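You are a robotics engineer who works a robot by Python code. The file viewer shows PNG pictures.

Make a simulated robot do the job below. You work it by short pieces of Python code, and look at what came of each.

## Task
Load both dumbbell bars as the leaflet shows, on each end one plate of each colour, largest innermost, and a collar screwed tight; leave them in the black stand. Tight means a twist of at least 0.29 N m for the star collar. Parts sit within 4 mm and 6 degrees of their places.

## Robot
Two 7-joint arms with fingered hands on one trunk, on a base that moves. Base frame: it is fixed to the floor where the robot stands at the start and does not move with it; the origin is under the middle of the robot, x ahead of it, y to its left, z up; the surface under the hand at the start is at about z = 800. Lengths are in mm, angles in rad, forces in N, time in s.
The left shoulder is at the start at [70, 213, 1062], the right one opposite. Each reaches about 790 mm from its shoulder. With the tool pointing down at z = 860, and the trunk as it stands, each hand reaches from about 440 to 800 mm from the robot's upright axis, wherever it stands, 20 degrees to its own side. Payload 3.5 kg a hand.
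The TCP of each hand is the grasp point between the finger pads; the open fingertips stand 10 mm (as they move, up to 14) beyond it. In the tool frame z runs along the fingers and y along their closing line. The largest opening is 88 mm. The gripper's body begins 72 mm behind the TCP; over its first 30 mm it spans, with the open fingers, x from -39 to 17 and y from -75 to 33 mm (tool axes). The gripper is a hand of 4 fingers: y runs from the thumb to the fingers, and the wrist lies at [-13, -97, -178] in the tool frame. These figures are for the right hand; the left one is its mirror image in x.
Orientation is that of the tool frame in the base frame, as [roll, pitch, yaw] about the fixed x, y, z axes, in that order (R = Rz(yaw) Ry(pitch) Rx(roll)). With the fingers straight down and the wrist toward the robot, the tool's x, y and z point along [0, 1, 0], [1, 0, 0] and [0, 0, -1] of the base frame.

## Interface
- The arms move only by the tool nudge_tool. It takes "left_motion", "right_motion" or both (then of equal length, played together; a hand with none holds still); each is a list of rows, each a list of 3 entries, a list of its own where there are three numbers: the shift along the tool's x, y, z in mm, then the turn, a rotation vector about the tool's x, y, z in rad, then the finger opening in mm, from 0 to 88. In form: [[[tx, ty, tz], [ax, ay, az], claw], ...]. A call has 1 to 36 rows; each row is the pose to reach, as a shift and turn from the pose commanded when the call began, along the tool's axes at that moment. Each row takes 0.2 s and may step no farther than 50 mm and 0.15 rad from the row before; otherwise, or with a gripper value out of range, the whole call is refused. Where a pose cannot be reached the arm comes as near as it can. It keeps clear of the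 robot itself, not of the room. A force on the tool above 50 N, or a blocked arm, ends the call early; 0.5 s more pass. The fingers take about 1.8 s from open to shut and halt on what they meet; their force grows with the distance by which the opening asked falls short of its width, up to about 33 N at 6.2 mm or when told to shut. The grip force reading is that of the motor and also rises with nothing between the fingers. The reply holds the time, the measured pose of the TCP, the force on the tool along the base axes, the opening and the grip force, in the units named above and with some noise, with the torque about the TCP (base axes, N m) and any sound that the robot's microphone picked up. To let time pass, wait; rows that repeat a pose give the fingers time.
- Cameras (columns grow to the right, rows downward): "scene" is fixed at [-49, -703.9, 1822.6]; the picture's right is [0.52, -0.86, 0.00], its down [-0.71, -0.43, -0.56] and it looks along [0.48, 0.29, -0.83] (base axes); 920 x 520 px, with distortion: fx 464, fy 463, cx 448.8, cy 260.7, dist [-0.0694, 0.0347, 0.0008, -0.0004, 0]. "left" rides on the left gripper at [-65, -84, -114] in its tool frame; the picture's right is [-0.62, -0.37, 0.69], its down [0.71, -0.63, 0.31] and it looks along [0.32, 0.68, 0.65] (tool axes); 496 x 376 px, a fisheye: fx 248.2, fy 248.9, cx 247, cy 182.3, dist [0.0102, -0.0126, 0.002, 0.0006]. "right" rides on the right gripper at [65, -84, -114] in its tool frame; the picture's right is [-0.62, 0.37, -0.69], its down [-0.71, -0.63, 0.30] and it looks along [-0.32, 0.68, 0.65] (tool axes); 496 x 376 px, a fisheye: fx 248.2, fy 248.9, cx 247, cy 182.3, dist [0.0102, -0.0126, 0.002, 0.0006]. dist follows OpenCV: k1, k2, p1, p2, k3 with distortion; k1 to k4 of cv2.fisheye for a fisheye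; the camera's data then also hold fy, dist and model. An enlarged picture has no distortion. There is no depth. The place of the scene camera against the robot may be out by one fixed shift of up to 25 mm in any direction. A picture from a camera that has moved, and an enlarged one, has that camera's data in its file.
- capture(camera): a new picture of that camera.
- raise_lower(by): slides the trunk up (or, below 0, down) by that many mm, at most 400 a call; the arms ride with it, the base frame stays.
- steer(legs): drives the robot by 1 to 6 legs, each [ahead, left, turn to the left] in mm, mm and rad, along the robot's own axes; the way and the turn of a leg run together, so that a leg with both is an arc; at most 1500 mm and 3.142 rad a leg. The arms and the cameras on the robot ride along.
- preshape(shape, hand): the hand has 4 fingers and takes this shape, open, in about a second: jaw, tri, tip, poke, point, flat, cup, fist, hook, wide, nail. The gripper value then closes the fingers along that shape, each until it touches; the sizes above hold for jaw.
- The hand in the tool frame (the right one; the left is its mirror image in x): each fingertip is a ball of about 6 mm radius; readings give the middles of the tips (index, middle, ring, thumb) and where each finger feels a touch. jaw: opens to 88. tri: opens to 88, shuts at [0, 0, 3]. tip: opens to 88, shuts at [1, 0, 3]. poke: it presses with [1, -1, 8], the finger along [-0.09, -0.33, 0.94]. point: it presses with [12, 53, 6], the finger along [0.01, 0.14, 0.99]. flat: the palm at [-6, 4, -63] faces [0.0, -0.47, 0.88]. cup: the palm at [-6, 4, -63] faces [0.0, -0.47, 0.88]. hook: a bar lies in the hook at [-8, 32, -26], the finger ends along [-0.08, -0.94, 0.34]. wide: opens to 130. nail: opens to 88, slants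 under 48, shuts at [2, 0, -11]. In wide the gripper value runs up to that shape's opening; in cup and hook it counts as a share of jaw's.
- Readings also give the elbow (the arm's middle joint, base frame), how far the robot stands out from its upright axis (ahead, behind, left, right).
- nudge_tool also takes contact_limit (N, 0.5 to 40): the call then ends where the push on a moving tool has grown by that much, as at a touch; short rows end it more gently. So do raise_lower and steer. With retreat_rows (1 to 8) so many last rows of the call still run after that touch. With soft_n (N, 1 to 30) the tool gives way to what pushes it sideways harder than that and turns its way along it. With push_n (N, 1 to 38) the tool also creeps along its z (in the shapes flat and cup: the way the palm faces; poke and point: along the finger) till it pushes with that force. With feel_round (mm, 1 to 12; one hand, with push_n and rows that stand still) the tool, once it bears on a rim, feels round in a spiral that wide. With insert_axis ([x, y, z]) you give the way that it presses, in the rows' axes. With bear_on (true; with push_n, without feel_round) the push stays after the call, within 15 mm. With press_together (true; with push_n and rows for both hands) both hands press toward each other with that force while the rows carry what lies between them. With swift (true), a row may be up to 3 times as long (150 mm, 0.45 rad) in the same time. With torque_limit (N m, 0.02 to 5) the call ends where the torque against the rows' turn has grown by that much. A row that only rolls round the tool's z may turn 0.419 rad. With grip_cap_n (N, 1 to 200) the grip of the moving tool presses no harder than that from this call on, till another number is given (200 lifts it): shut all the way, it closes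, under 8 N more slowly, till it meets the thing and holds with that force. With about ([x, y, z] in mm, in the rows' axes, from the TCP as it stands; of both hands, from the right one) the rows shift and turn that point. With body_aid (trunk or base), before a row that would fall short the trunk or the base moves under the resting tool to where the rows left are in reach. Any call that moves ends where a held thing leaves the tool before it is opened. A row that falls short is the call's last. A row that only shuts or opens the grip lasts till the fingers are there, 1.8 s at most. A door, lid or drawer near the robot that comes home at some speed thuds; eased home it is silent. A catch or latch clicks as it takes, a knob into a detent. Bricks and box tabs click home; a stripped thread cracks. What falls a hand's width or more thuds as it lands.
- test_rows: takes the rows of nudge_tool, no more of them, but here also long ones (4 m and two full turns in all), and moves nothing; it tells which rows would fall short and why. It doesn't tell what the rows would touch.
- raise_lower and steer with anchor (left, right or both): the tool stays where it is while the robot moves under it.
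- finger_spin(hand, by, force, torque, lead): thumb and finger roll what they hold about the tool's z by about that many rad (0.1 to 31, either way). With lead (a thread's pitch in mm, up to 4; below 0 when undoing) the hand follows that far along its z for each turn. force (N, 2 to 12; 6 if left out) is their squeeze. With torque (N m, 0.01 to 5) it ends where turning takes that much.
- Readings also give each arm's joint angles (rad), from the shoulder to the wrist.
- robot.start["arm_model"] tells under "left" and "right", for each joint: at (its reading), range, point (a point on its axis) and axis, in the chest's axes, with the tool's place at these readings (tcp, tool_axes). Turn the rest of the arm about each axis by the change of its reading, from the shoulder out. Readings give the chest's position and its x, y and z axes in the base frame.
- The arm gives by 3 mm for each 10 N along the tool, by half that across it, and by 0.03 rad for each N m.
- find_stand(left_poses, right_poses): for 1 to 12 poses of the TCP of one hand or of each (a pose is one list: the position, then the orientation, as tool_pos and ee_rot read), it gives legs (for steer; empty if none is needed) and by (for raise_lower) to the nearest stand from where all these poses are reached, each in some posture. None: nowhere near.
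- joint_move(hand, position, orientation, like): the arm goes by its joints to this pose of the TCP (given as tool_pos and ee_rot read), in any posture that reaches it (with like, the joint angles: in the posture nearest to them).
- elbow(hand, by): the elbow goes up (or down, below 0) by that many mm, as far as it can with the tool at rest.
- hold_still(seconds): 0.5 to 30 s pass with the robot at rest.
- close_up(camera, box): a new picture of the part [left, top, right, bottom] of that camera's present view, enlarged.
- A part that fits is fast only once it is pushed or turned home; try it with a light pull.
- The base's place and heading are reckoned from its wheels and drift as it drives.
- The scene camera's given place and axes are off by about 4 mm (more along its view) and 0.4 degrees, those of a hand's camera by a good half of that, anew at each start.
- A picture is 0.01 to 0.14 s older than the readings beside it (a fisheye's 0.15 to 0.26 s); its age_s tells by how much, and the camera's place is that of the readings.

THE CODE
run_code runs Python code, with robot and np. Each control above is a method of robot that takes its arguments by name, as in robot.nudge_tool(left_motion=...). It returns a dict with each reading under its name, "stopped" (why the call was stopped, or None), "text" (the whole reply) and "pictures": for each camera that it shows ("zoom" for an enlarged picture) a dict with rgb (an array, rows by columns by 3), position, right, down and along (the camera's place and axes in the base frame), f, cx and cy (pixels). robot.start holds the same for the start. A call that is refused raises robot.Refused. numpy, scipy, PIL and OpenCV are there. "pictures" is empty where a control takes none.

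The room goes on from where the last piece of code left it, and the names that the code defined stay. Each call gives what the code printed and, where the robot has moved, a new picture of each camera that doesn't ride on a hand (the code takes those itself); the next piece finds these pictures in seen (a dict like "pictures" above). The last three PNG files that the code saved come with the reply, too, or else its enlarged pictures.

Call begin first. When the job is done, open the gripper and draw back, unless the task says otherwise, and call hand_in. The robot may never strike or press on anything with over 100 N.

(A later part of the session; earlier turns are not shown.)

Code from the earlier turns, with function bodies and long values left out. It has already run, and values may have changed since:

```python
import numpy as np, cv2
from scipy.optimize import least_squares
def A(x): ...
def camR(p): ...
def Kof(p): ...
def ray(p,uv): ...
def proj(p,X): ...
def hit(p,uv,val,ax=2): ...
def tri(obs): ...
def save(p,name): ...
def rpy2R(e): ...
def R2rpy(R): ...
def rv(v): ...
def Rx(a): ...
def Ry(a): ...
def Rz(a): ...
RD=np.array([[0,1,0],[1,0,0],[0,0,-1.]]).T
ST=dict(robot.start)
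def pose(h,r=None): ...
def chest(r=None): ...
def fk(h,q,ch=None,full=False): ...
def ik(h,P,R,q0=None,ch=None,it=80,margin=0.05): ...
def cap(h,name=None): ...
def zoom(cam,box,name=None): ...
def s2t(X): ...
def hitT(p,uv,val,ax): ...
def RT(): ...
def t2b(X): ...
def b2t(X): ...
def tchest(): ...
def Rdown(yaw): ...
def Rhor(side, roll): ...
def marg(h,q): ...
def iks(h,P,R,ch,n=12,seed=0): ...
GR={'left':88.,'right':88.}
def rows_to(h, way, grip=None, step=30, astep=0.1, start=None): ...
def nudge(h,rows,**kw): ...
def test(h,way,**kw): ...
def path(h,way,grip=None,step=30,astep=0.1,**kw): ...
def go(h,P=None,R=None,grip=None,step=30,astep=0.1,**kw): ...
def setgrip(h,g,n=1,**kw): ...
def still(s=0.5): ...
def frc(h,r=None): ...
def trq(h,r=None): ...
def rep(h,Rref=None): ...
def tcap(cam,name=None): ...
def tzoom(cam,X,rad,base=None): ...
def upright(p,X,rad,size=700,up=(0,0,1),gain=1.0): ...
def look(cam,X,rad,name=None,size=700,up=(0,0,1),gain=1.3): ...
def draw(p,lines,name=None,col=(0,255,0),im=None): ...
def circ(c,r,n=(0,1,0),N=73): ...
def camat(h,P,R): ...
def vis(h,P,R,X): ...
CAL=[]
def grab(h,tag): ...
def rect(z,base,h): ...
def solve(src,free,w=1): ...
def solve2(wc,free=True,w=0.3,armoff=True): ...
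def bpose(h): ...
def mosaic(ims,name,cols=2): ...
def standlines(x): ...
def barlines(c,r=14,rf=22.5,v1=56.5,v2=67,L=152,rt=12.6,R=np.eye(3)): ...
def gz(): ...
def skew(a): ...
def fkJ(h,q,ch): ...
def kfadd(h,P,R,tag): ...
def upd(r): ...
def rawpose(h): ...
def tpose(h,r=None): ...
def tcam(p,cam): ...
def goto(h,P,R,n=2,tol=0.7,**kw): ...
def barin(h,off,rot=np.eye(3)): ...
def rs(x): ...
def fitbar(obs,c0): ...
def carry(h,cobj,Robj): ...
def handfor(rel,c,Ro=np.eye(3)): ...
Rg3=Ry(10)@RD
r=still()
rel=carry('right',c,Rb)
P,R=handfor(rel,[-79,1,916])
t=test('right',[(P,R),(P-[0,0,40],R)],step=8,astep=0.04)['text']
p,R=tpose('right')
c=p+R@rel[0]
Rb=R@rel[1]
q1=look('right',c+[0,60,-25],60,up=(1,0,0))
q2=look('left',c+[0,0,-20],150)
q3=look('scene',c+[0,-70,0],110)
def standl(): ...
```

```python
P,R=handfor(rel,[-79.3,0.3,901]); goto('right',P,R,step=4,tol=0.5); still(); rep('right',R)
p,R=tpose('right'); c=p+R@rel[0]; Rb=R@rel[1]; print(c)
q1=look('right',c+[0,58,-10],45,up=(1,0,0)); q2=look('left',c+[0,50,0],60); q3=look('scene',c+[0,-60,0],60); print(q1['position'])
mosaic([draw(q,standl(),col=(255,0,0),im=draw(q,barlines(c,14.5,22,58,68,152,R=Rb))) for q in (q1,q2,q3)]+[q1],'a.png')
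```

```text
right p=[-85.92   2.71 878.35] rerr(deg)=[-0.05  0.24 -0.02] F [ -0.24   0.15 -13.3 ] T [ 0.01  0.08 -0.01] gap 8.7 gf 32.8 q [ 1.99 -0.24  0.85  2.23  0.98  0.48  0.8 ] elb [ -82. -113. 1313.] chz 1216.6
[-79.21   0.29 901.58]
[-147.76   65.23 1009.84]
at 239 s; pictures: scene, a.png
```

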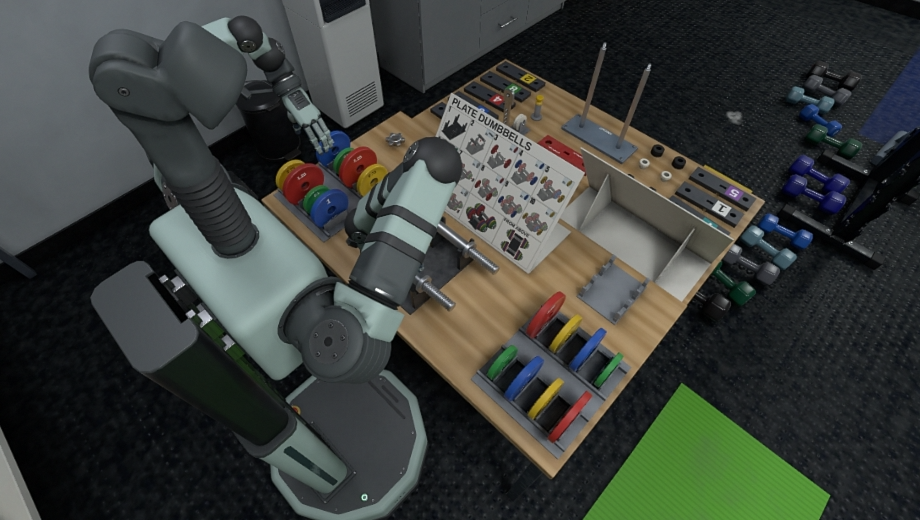

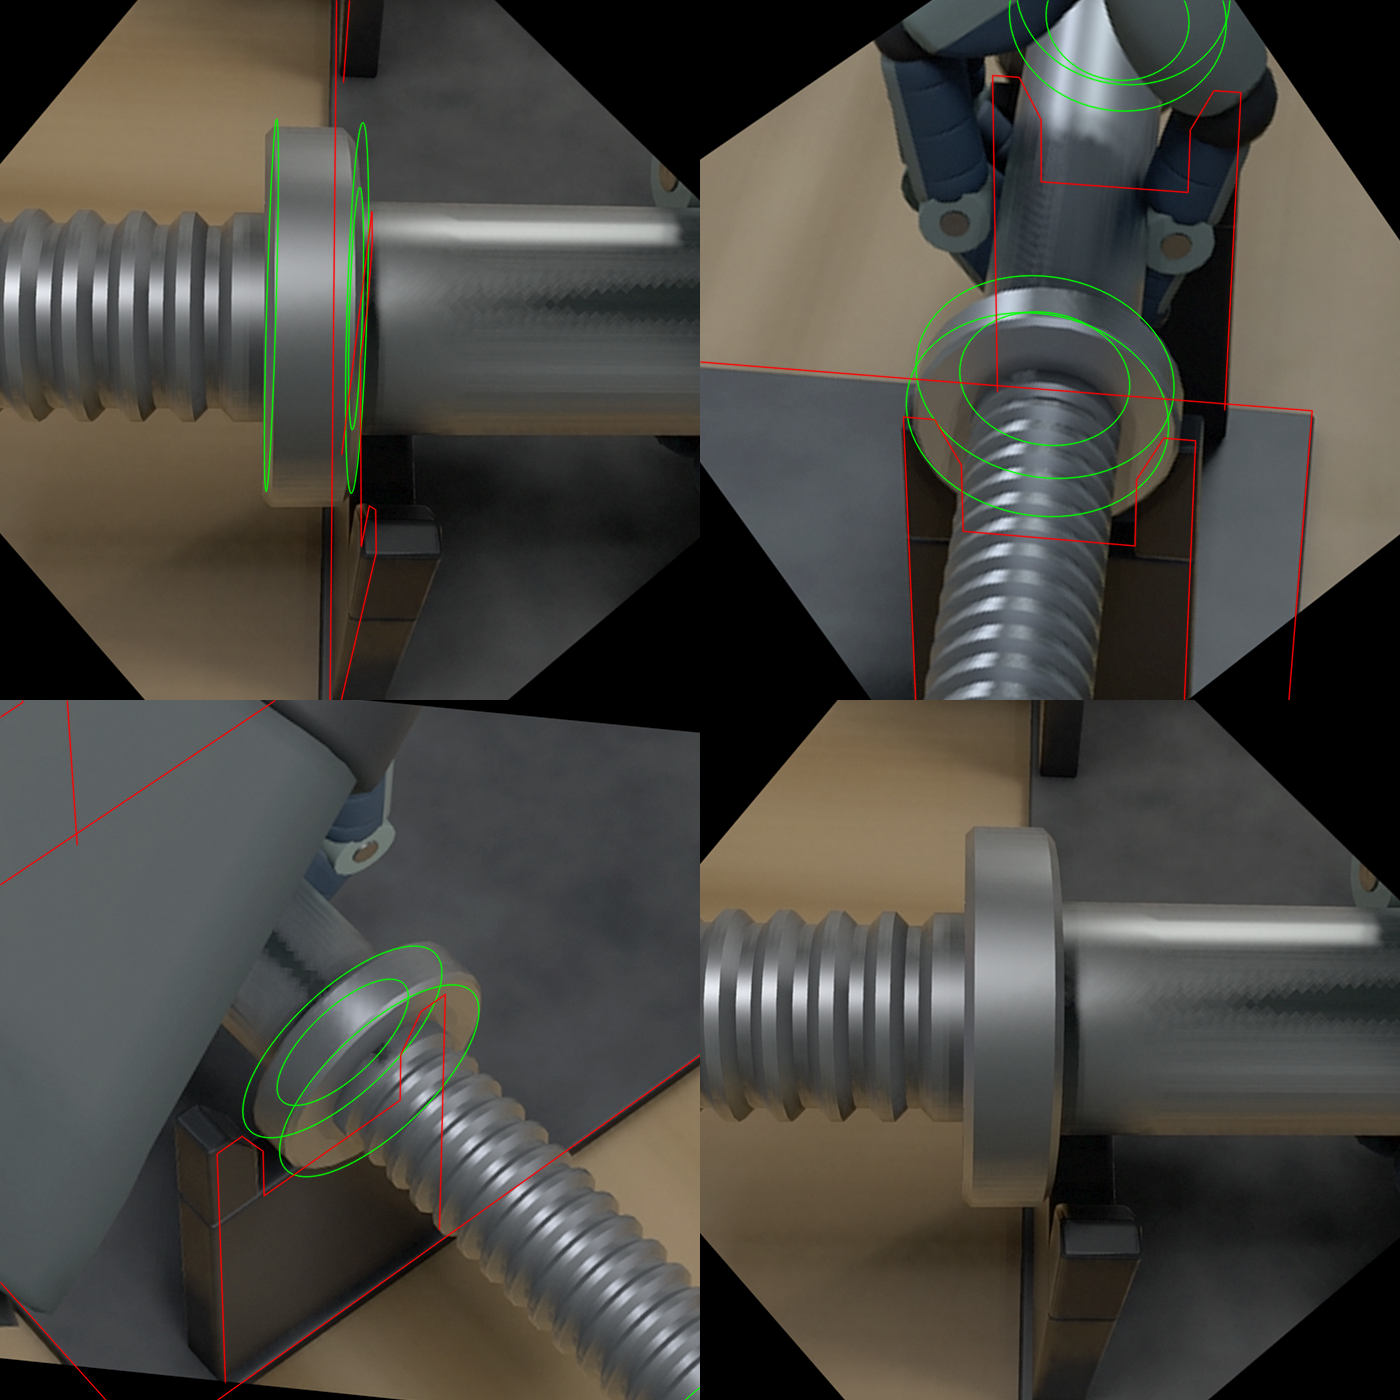

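```python
P,R=handfor(rel,[-79.3,0.5,874])
r=go('right',P,R,step=2,contact_limit=5); r=still(); rep('right',R)
p,R=tpose('right'); c=p+R@rel[0]; Rb=R@rel[1]; print(c,r['right_mean force'])
q1=look('right',c+[0,58,-10],60,up=(1,0,0)); q3=look('scene',c+[0,-70,0],100)
mosaic([draw(q,barlines(c,14.5,22,58,68,152,R=Rb)) for q in (q1,q3)],'a.png')
```

```text
STOPPED right stopped in row 14 (right hand): the force on the tool changed by as much as was asked; the commanded pose now lies on the row's line, as far along as the tool got
right p=[-87.72   2.15 854.3 ] rerr(deg)=[ 0.19 -0.04 -0.19] F [ -1.13  -0.88 -12.4 ] T [-0.03  0.02 -0.07] gap 6.5 gf 32.9 q [ 1.85 -0.23  0.83  2.16  1.02  0.56  0.77] elb [ -68. -117. 1282.] chz 1220.8
[-81.13  -0.38 877.55] [-1.16, 0.22, -12.99]
at 243 s; pictures: scene, a.png
```

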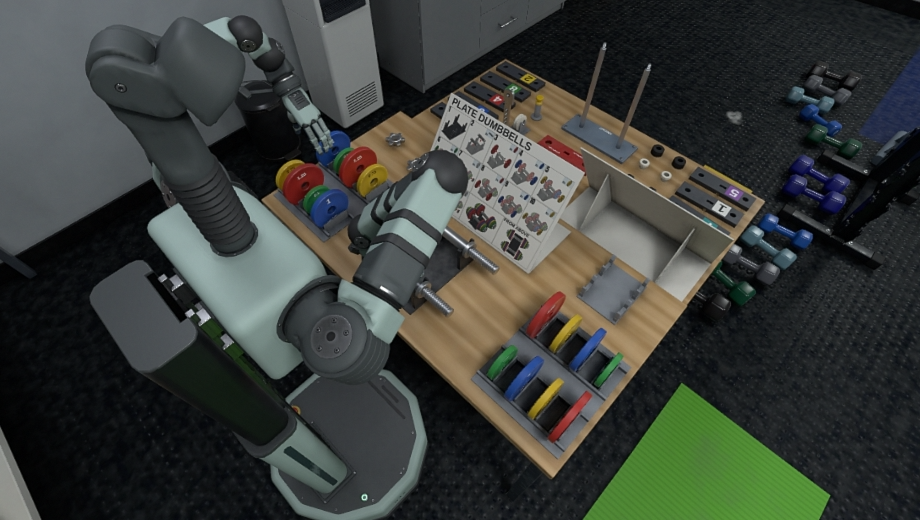

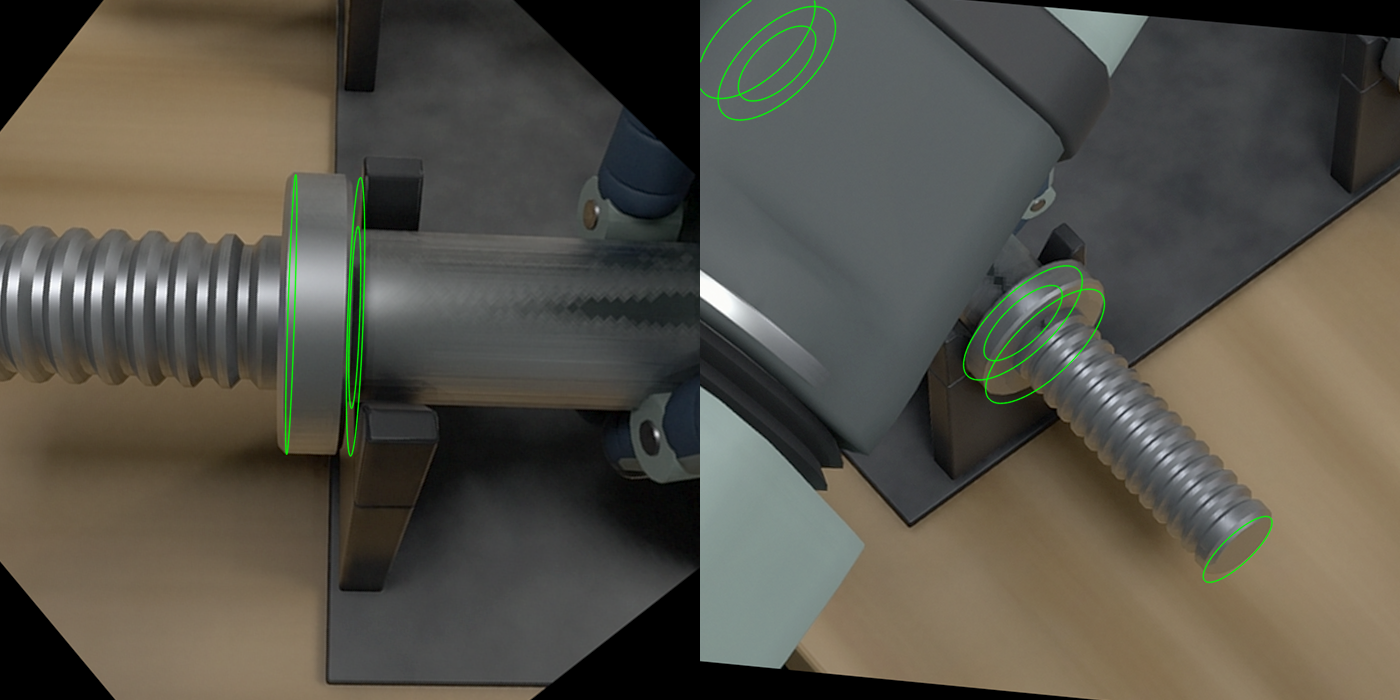

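```python
for i in range(3):
    p,R=tpose('right'); go('right',p+[0,0,-1.3],R); r=still(); print(tpose('right')[0],r['right_mean force'])
    if r['right_mean force'][2]>-5: break
for g_ in (16,26,40,62): setgrip('right',g_)
still(); rep('right')
p,R=tpose('right'); go('right',p+[8,0,80],R,step=10)
path('right',[([-60,-120,1010],Rg3),([0,-280,1040],Rdown(90))],grip=50); still()
go('left',[0,280,1040],Rdown(-90),grip=50); still(); rep('right'); rep('left')
q2=look('left',[0,60,876],170); q1=look('right',[0,-60,876],170); q3=look('scene',[0,0,876],200)
mosaic([draw(q,barlines(A([78,0,876.7]),14.5,22,58,68,152)+barlines(A([-79.5,0,876.7]),14.5,22,58,68,152)) for q in (q1,q2,q3)],'a.png')
```

```text
[-87.34   2.33 854.26] [-1.64, -0.45, -8.76]
[-86.36   1.7  854.6 ] [-1.72, -0.12, -5.68]
[-85.63   1.82 854.52] [-0.07, 0.97, -2.65]
right p=[-86.85   1.32 855.42] y=[ 0.99 -0.   -0.17] z=[-0.17  0.05 -0.98] F [ 0.94 -0.09 -1.  ] T [ 0.    0.   -0.02] gap 63.6 gf 0.1 q [ 1.85 -0.23  0.82  2.16  1.02  0.56  0.77] elb [ -71. -118. 1283.] chz 1221.7
right p=[ -61.54 -110.93 1004.02] y=[ 0.98 -0.   -0.18] z=[-0.18  0.   -0.98] F [-0.02  0.51  0.2 ] T [ 0.02  0.03 -0.01] gap 49.9 gf 0.1 q [2.2  0.45 1.1  2.52 1.22 0.23 0.43] elb [-113. -311. 1375.] chz 1222.5
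left p=[  -2.59  279.06 1040.68] y=[-0. -1.  0.] z=[ 0. -0. -1.] F [0.93 0.42 0.7 ] T [ 0.01 -0.04 -0.03] gap 49.3 gf 0.1 q [ 2.41  1.09  0.65  1.86  0.82 -0.78 -2.24] elb [-228.  473. 1320.] chz 1222.5
at 258 s; pictures: scene, a.png
```

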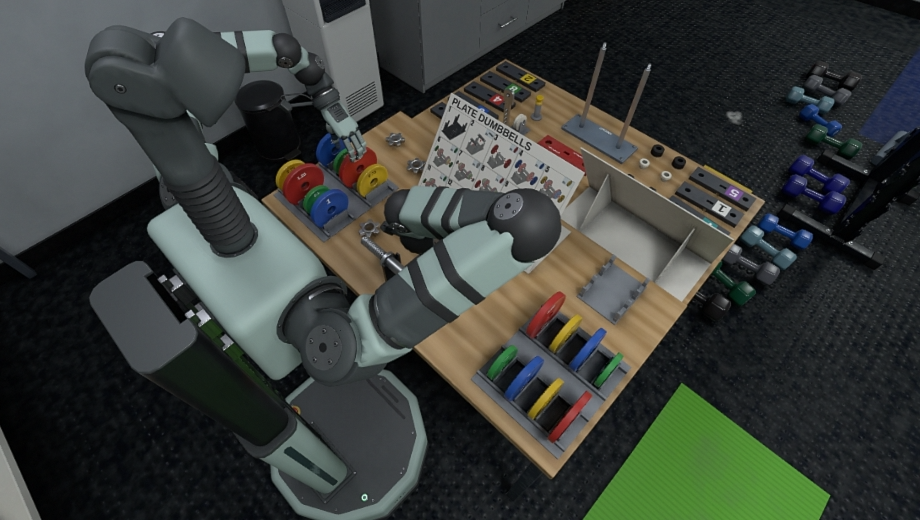

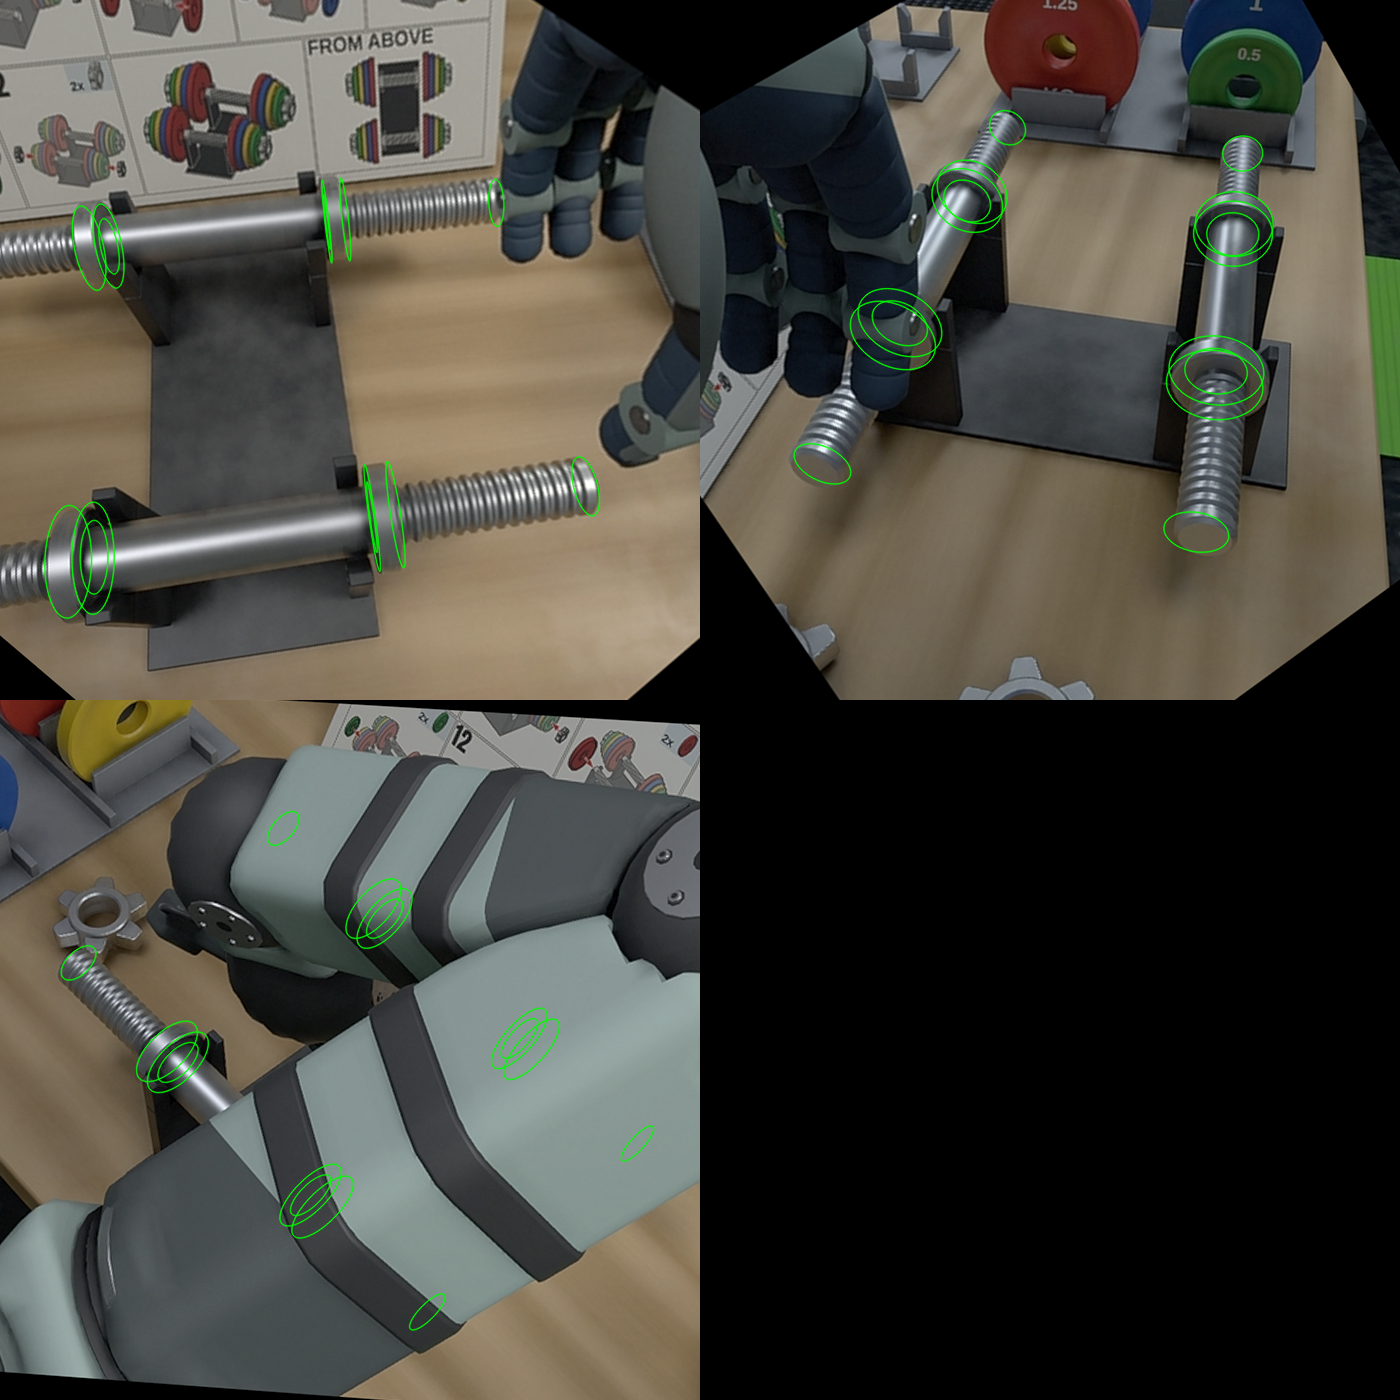

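```python
def nudge(h,rows,**kw):
    r=upd(robot.nudge_tool(**{h+'_motion':rows},**kw)); GR[h]=rows[-1][2]
    if r['stopped']: print('STOPPED',h,r['stopped'][:110])
    for l in r['text'].split('\n'):
        if not l.startswith(('left_','right_','time_s','trunk','robot x','stands out','chest','stopped')): print('  >>',l)
    return r
w=[([0,-130,1020],Rz(30)@RD),([20,-280,1040],Rdown(90))]
print(test('right',w)['text']); path('right',w,grip=50); still(); rep('right')
upd(robot.raise_lower(by=-40))
RV={}
for h,sg in [('right',-1),('left',1)]:
    RV[h]=[]
    for P,R in [([70,sg*330,1040],Rdown(-sg*90)),([10,sg*470,1040],Rdown(-sg*75))]:
        t=test(h,[(P,R)])['text']; print(t[:100])
        go(h,P,R); still(); rep(h)
        RV[h].append([look(h,[u,sg*400,860],150,up=(0,-sg,0.01)) for u in (65,-75)])
mosaic(RV['right'][0]+RV['right'][1],'a.png'); mosaic(RV['left'][0]+RV['left'][1],'b.png')
```

```text
every row is in reach
right fingertips at the last pose, as now bent (base frame): [[417.0, -568.0, 1036.0], [431.0, -571.0, 1035.0], [444.0, -574.0, 1039.0], [408.0, -629.0, 1036.0]]
  >> right joints allow a turn about the tool's z of: [5.585, -1.92]
right p=[  24.15 -280.07 1037.49] y=[0. 1. 0.] z=[ 0.  0. -1.] F [ 0.89 -0.72 -0.4 ] T [ 0.02 -0.01  0.  ] gap 49.9 gf 0.0 q [ 2.2   1.1   0.93  1.7   1.02 -0.78 -2.38] elb [-209. -461. 1298.] chz 1220.0
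every row is in reach
right fingertips at the last pose, as now bent (base frame): [[450.0, -627.0, 
  >> right joints allow a turn about the tool's z of: [5.76, -2.269]
right p=[  69.68 -331.1  1040.68] y=[ 0.  1. -0.] z=[-0. -0. -1.] F [-0.1  -0.02  0.  ] T [-0.04 -0.01  0.02] gap 49.9 gf 0.1 q [ 2.24  0.88  0.77  1.27  1.13 -1.07 -2.66] elb [-174. -422. 1291.] chz 1182.4
every row is in reach
right fingertips at the last pose, as now bent (base frame): [[369.0, -750.0, 
  >> right joints allow a turn about the tool's z of: [5.934, -2.094]
right p=[  11.39 -467.93 1040.72] y=[0.26 0.97 0.  ] z=[-0.  0. -1.] F [-0.01 -0.41  0.6 ] T [0.01 0.02 0.03] gap 49.9 gf 0.1 q [ 2.56  1.02  0.23  1.19  1.06 -1.2  -2.73] elb [-234. -456. 1302.] chz 1183.0
every row is in reach
left fingertips at the last pose, as now bent (base frame): [[586.0, -44.0, 10
  >> left joints allow a turn about the tool's z of: [2.269, -5.76]
left p=[  69.25  330.56 1038.7 ] y=[ 0. -1. -0.] z=[ 0.  0. -1.] F [-0.45  0.61 -0.4 ] T [0. 0. 0.] gap 49.3 gf 0.0 q [ 2.34  0.85  0.57  1.39  0.82 -1.1  -2.41] elb [-187.  434. 1310.] chz 1183.0
every row is in reach
left fingertips at the last pose, as now bent (base frame): [[568.0, 104.0, 10
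  >> left joints allow a turn about the tool's z of: [2.094, -5.934]
left p=[  10.27  471.01 1041.26] y=[ 0.26 -0.97  0.  ] z=[-0. -0. -1.] F [0.8  0.09 0.2 ] T [0.03 0.01 0.01] gap 49.3 gf 0.1 q [ 2.59  1.02  0.22  1.24  1.01 -1.19 -2.66] elb [-240.  467. 1304.] chz 1182.1
at 273 s; pictures: scene, a.png, b.png
```

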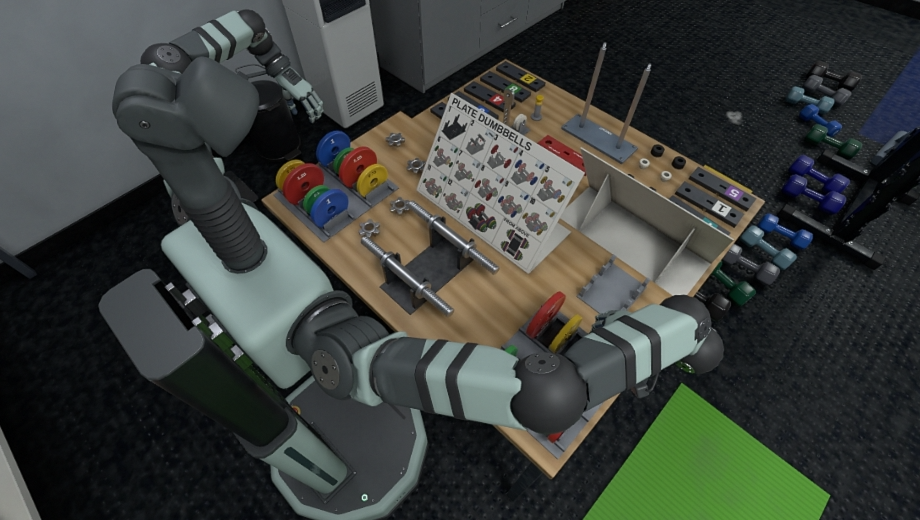

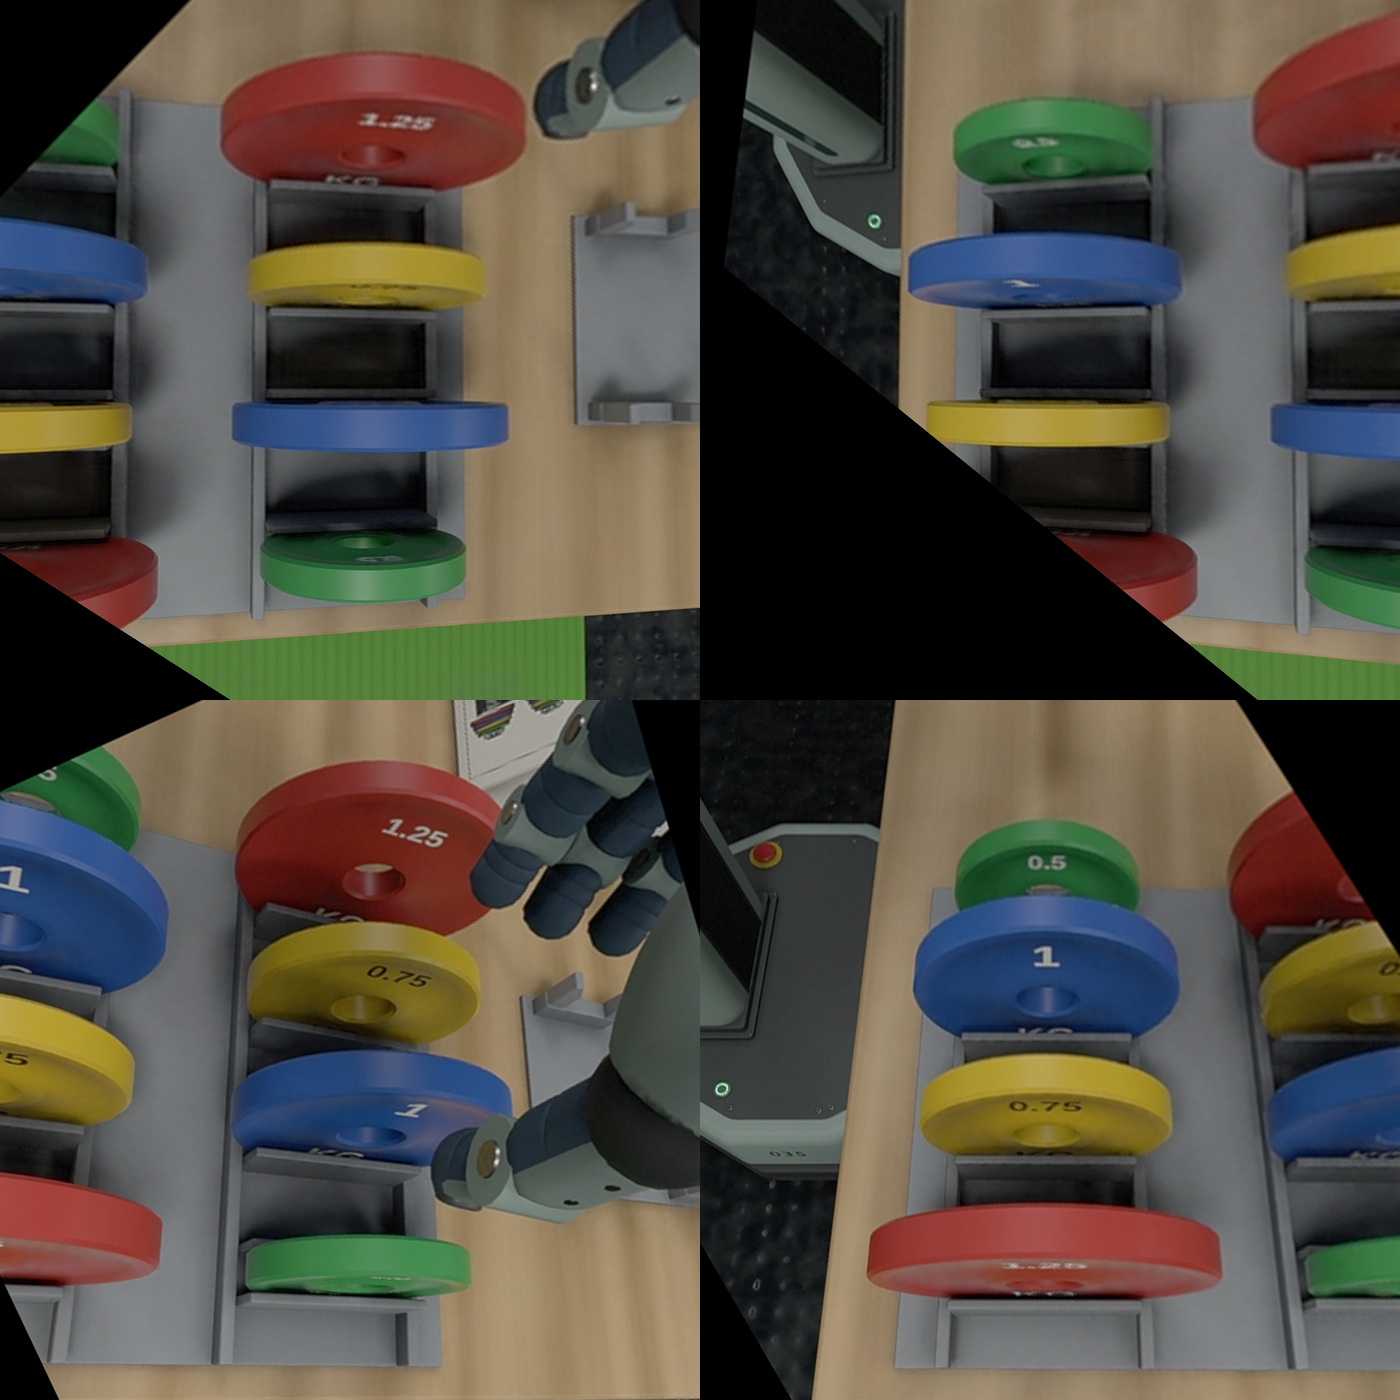

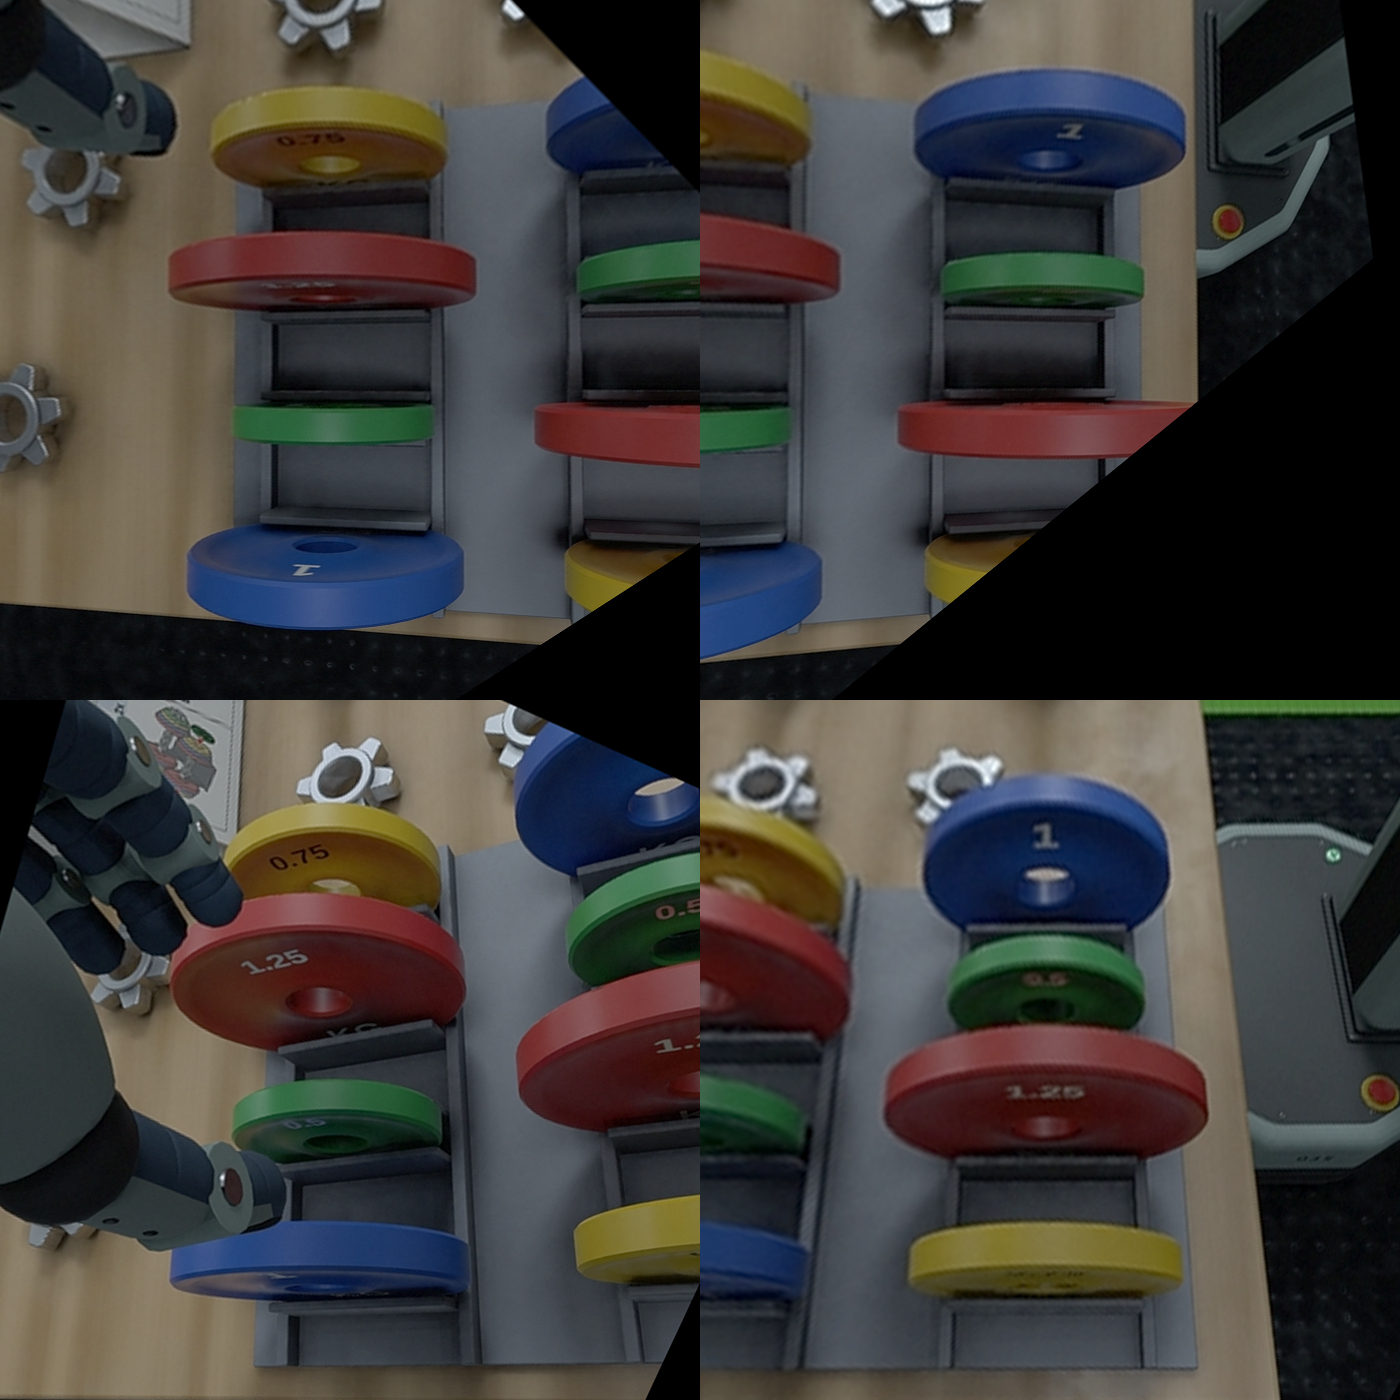

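```python
lib8=r'''
def cmask(rgb,col):
    hsv=cv2.cvtColor(cv2.GaussianBlur(rgb,(0,0),0.8),cv2.COLOR_RGB2HSV).astype(int); H,S,V=hsv[...,0]*2,hsv[...,1],hsv[...,2]
    if col=='red': m=((H<14)|(H>335))&(S>95)&(V>25)
    if col=='blue': m=(H>205)&(H<245)&(S>125)&(V>30)
    if col=='yellow': m=(H>40)&(H<68)&(S>150)&(V>35)
    if col=='green': m=(H>108)&(H<165)&(S>85)&(V>22)
    return cv2.morphologyEx(m.astype(np.uint8),cv2.MORPH_OPEN,np.ones((3,3),np.uint8))
def axis(x): return Rz(x[0])@Rx(x[1])@[0,1,0]
def hullpts(q,c,a,R,T,ch=1.0):
    P=np.vstack([circ(c+a*s*(T/2-d),R-ch+d,a,120) for s in (-1,1) for d in (0,ch)])
    return cv2.convexHull(proj(q,P).astype(np.float32))[:,0].astype(float)
def sdist(H,P):
    E=np.roll(H,-1,0)-H; L=np.linalg.norm(E,axis=1); k=L>1e-3; H,E,L=H[k],E[k],L[k]
    N=np.c_[E[:,1],-E[:,0]]/L[:,None]; N*=np.sign(((H-H.mean(0))*N).sum(1))[:,None]
    return (P@N.T-(H*N).sum(1)).max(1)
def edgepts(q,col,c,a,R,T,band=12):
    m=cmask(q['rgb'],col); cs,_=cv2.findContours(m,cv2.RETR_EXTERNAL,cv2.CHAIN_APPROX_NONE)
    cs=[k[:,0] for k in cs if len(k)>60]
    if not cs: return np.zeros((0,2)),1
    P=np.vstack(cs).astype(float)[::3]
    valid=cv2.erode((q['rgb'].max(2)>0).astype(np.uint8),np.ones((7,7),np.uint8),borderValue=0)
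    P=P[valid[P[:,1].astype(int),P[:,0].astype(int)]>0]
    sc=np.linalg.norm(q['position']-c)/q['f']
    if len(P): P=P[abs(sdist(hullpts(q,c,a,R,T),P))*sc<band]
    return P,sc
def fitplate(views,col,c,R,T,ang=(0,0),size=False,prior=(20,20,20,3,3),bands=(14,6,3,1.5)):
    x0=np.r_[c,ang,R,T]; x=x0.copy(); pr=np.r_[prior,[10,10] if size else [0.01,0.01]]
    for band in bands:
        E=[(q,)+edgepts(q,col,x[:3],axis(x[3:5]),x[5],x[6],band) for q in views]; E=[e for e in E if len(e[1])>10]
        def rs(x):
            o=[(sdist(hullpts(q,x[:3],axis(x[3:5]),x[5],x[6]),P)+0.4)*sc for q,P,sc in E]
            return np.concatenate(o+[(x-x0)/pr]*3)
        s=least_squares(rs,x,loss='cauchy',f_scale=max(band/4,0.4),diff_step=None,x_scale=pr.clip(0,3),jac=lambda x:numjac(rs,x,0.05)); x=s.x
    n=sum(len(e[1]) for e in E)
    return x,n,np.median(abs(s.fun[:n]))
def numjac(f,x,h):
    f0=f(x); return np.stack([(f(x+h*e)-f0)/h for e in np.eye(len(x))],1)
def platelines(c,a,R,T,rh=13.5): return [circ(c+a*s*T/2,r,a) for s in (-1,1) for r in (R,rh)]
'''
open('lib8.py','w').write(lib8); exec(lib8)
RACK={'right':{'far':['red','yellow','blue','green'],'near':['green','blue','yellow','red']},'left':{'far':['yellow','red','green','blue'],'near':['blue','green','red','yellow']}}
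DIM={'red':[64,18],'blue':[58,17],'yellow':[51,16],'green':[45,14]}
PL={}
for h,sg in [('right',-1),('left',1)]:
    ex=[CAL[i]['base'] for i in ((2,3) if h=='right' else (9,))]
    for j,row in enumerate(['far','near']):
        for i,col in enumerate(RACK[h][row]):
            R_,T_=DIM[col]; vs=[RV[h][0][j],RV[h][1][j]]+[RV[h][1][1-j]]
            x,n,e=fitplate(vs,col,A([65 if row=='far' else -75,sg*(310+60*i),804+R_]),R_,T_,size=True)
            PL[h,row,col]=x; print(h,row,col,x,n,round(e,2),'bottom',round(x[2]-x[5],1))
ims=[]
for h in ('right','left'):
    for j,row in enumerate(['far','near']):
        q=RV[h][1][j]; ims.append(draw(q,sum([platelines(x[:3],axis(x[3:5]),x[5],x[6]) for k,x in PL.items() if k[:2]==(h,row)],[]),col=(255,255,255)))
mosaic(ims,'a.png')
```

```text
right far red [  72.58 -310.81  868.74   -0.08   -1.69   62.69   13.06] 346 0.21 bottom 806.1
right far yellow [  74.09 -368.5   857.14   -1.52    2.17   49.9    15.99] 334 0.4 bottom 807.2
right far blue [  68.95 -430.32  872.45   -0.4     0.48   53.94   12.9 ] 388 0.32 bottom 818.5
right far green [  69.03 -490.31  858.44   -1.66   -1.39   41.92   10.84] 309 0.32 bottom 816.5
right near green [ -76.73 -308.34  849.89    0.43    2.71   43.24   12.7 ] 236 0.34 bottom 806.6
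right near blue [ -76.6  -366.99  857.89   -0.45    0.33   57.85   15.79] 373 0.27 bottom 800.0
right near yellow [ -77.1  -429.92  860.02    0.06    0.45   50.12   12.39] 366 0.3 bottom 809.9
right near red [ -77.06 -490.25  873.26   -0.25   -2.42   62.41   12.32] 358 0.22 bottom 810.8
left far yellow [ 78.19 310.2  855.89   8.82 -13.65  49.21 -11.88] 176 0.57 bottom 806.7
left far red [ 76.97 362.09 866.76  -3.76  -7.57  60.88  18.68] 364 0.38 bottom 805.9
left far green [ 70.8  430.66 861.04   0.01  -2.4   41.87   9.48] 309 0.31 bottom 819.2
left far blue [ 70.49 490.52 873.53   1.46   0.42  54.17  10.78] 377 0.33 bottom 819.4
left near blue [-73.19 308.8  862.34   0.74  -6.67  56.52  20.15] 304 0.42 bottom 805.8
left near green [-73.52 367.08 850.48   2.73  -5.5   43.8   16.39] 301 0.56 bottom 806.7
left near red [-73.46 430.78 870.64   0.17  -0.16  62.5   14.84] 446 0.29 bottom 808.1
left near yellow [-73.82 486.86 865.56  -0.34  -7.8   48.9   13.6 ] 220 0.59 bottom 816.7
at 273 s; pictures: a.png
```

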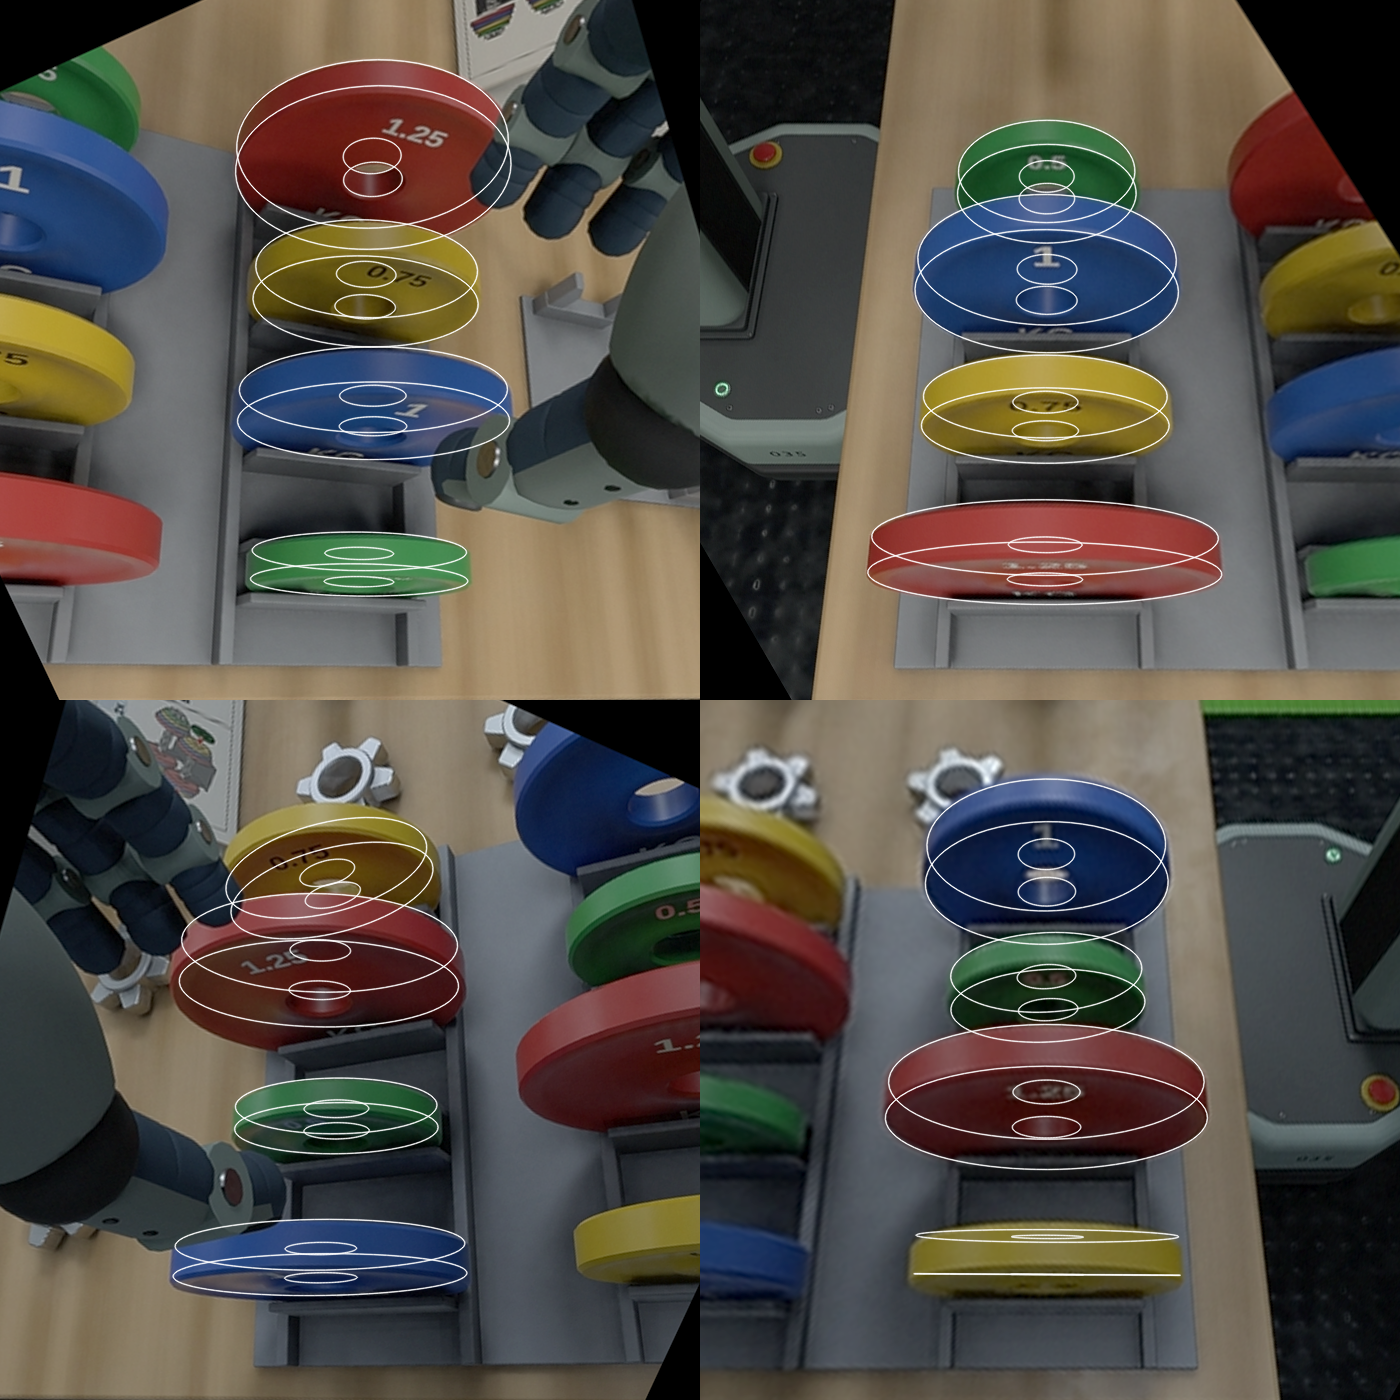

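```python
for col in DIM:
    keys=[k for k in PL if k[2]==col]
    x=np.r_[DIM[col],0,np.concatenate([[73 if k[1]=='far' else -75,(1 if k[0]=='left' else -1)*(309.5+60*RACK[k[0]][k[1]].index(col))] for k in keys])].astype(float); x[1]-=2
    for band in (8,4,2,1.2):
        E=[]
        for i,k in enumerate(keys):
            j=0 if k[1]=='far' else 1
            for q in [RV[k[0]][0][j],RV[k[0]][1][j]]:
                c=A([x[3+2*i],x[4+2*i],804.5+x[0]+x[2]]); P,sc=edgepts(q,col,c,A([0,1,0]),x[0],x[1],band)
                if len(P)<10: continue
                # drop outline that belongs to the part inside the rack
                C3=np.vstack([circ(c+[0,s*x[1]/2,0],x[0],N=120) for s in (-1,1)]); near=np.argmin(np.linalg.norm(P[:,None]-proj(q,C3)[None],axis=2),1)
                P=P[C3[near,2]>838]
                if len(P)>10: E.append((i,q,P,sc))
        def rs(x): return np.concatenate([(sdist(hullpts(q,A([x[3+2*i],x[4+2*i],804.5+x[0]+x[2]]),A([0,1,0]),x[0],x[1]),P)+0.4)*sc for i,q,P,sc in E]+[[x[2]/2]]*5)
        s=least_squares(rs,x,loss='cauchy',f_scale=max(band/4,0.4),jac=lambda x:numjac(rs,x,0.05)); x=s.x
    print(col,x,np.median(abs(s.fun))); DIM[col]=[x[0],x[1]]
    for i,k in enumerate(keys): PL[k]=np.r_[x[3+2*i],x[4+2*i],804.5+x[0]+x[2],0,0,x[0],x[1]]
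ims=[]
for h in ('right','left'):
    for j,row in enumerate(['far','near']):
        q=RV[h][1][j]; ims.append(draw(q,sum([platelines(x[:3],axis(x[3:5]),x[5],x[6]) for k,x in PL.items() if k[:2]==(h,row)],[]),col=(255,255,255)))
mosaic(ims,'a.png')
```

```text
red [  61.79   15.73    4.18   72.33 -311.08  -76.3  -488.72   74.13  371.56  -73.38  430.62] 0.29283863503994184
blue [  56.04   15.38    3.82   72.39 -429.99  -76.78 -370.26   74.11  490.28  -73.77  312.48] 0.29262476551542027
yellow [  50.43   13.76    1.67   73.68 -368.79  -77.38 -429.73   74.41  312.04  -73.89  491.14] 0.27092343864509666
green [  43.28   13.94    3.24   72.29 -489.67  -76.2  -311.19   74.65  430.84  -73.44  369.95] 0.2867827983062382
at 273 s; pictures: a.png
```

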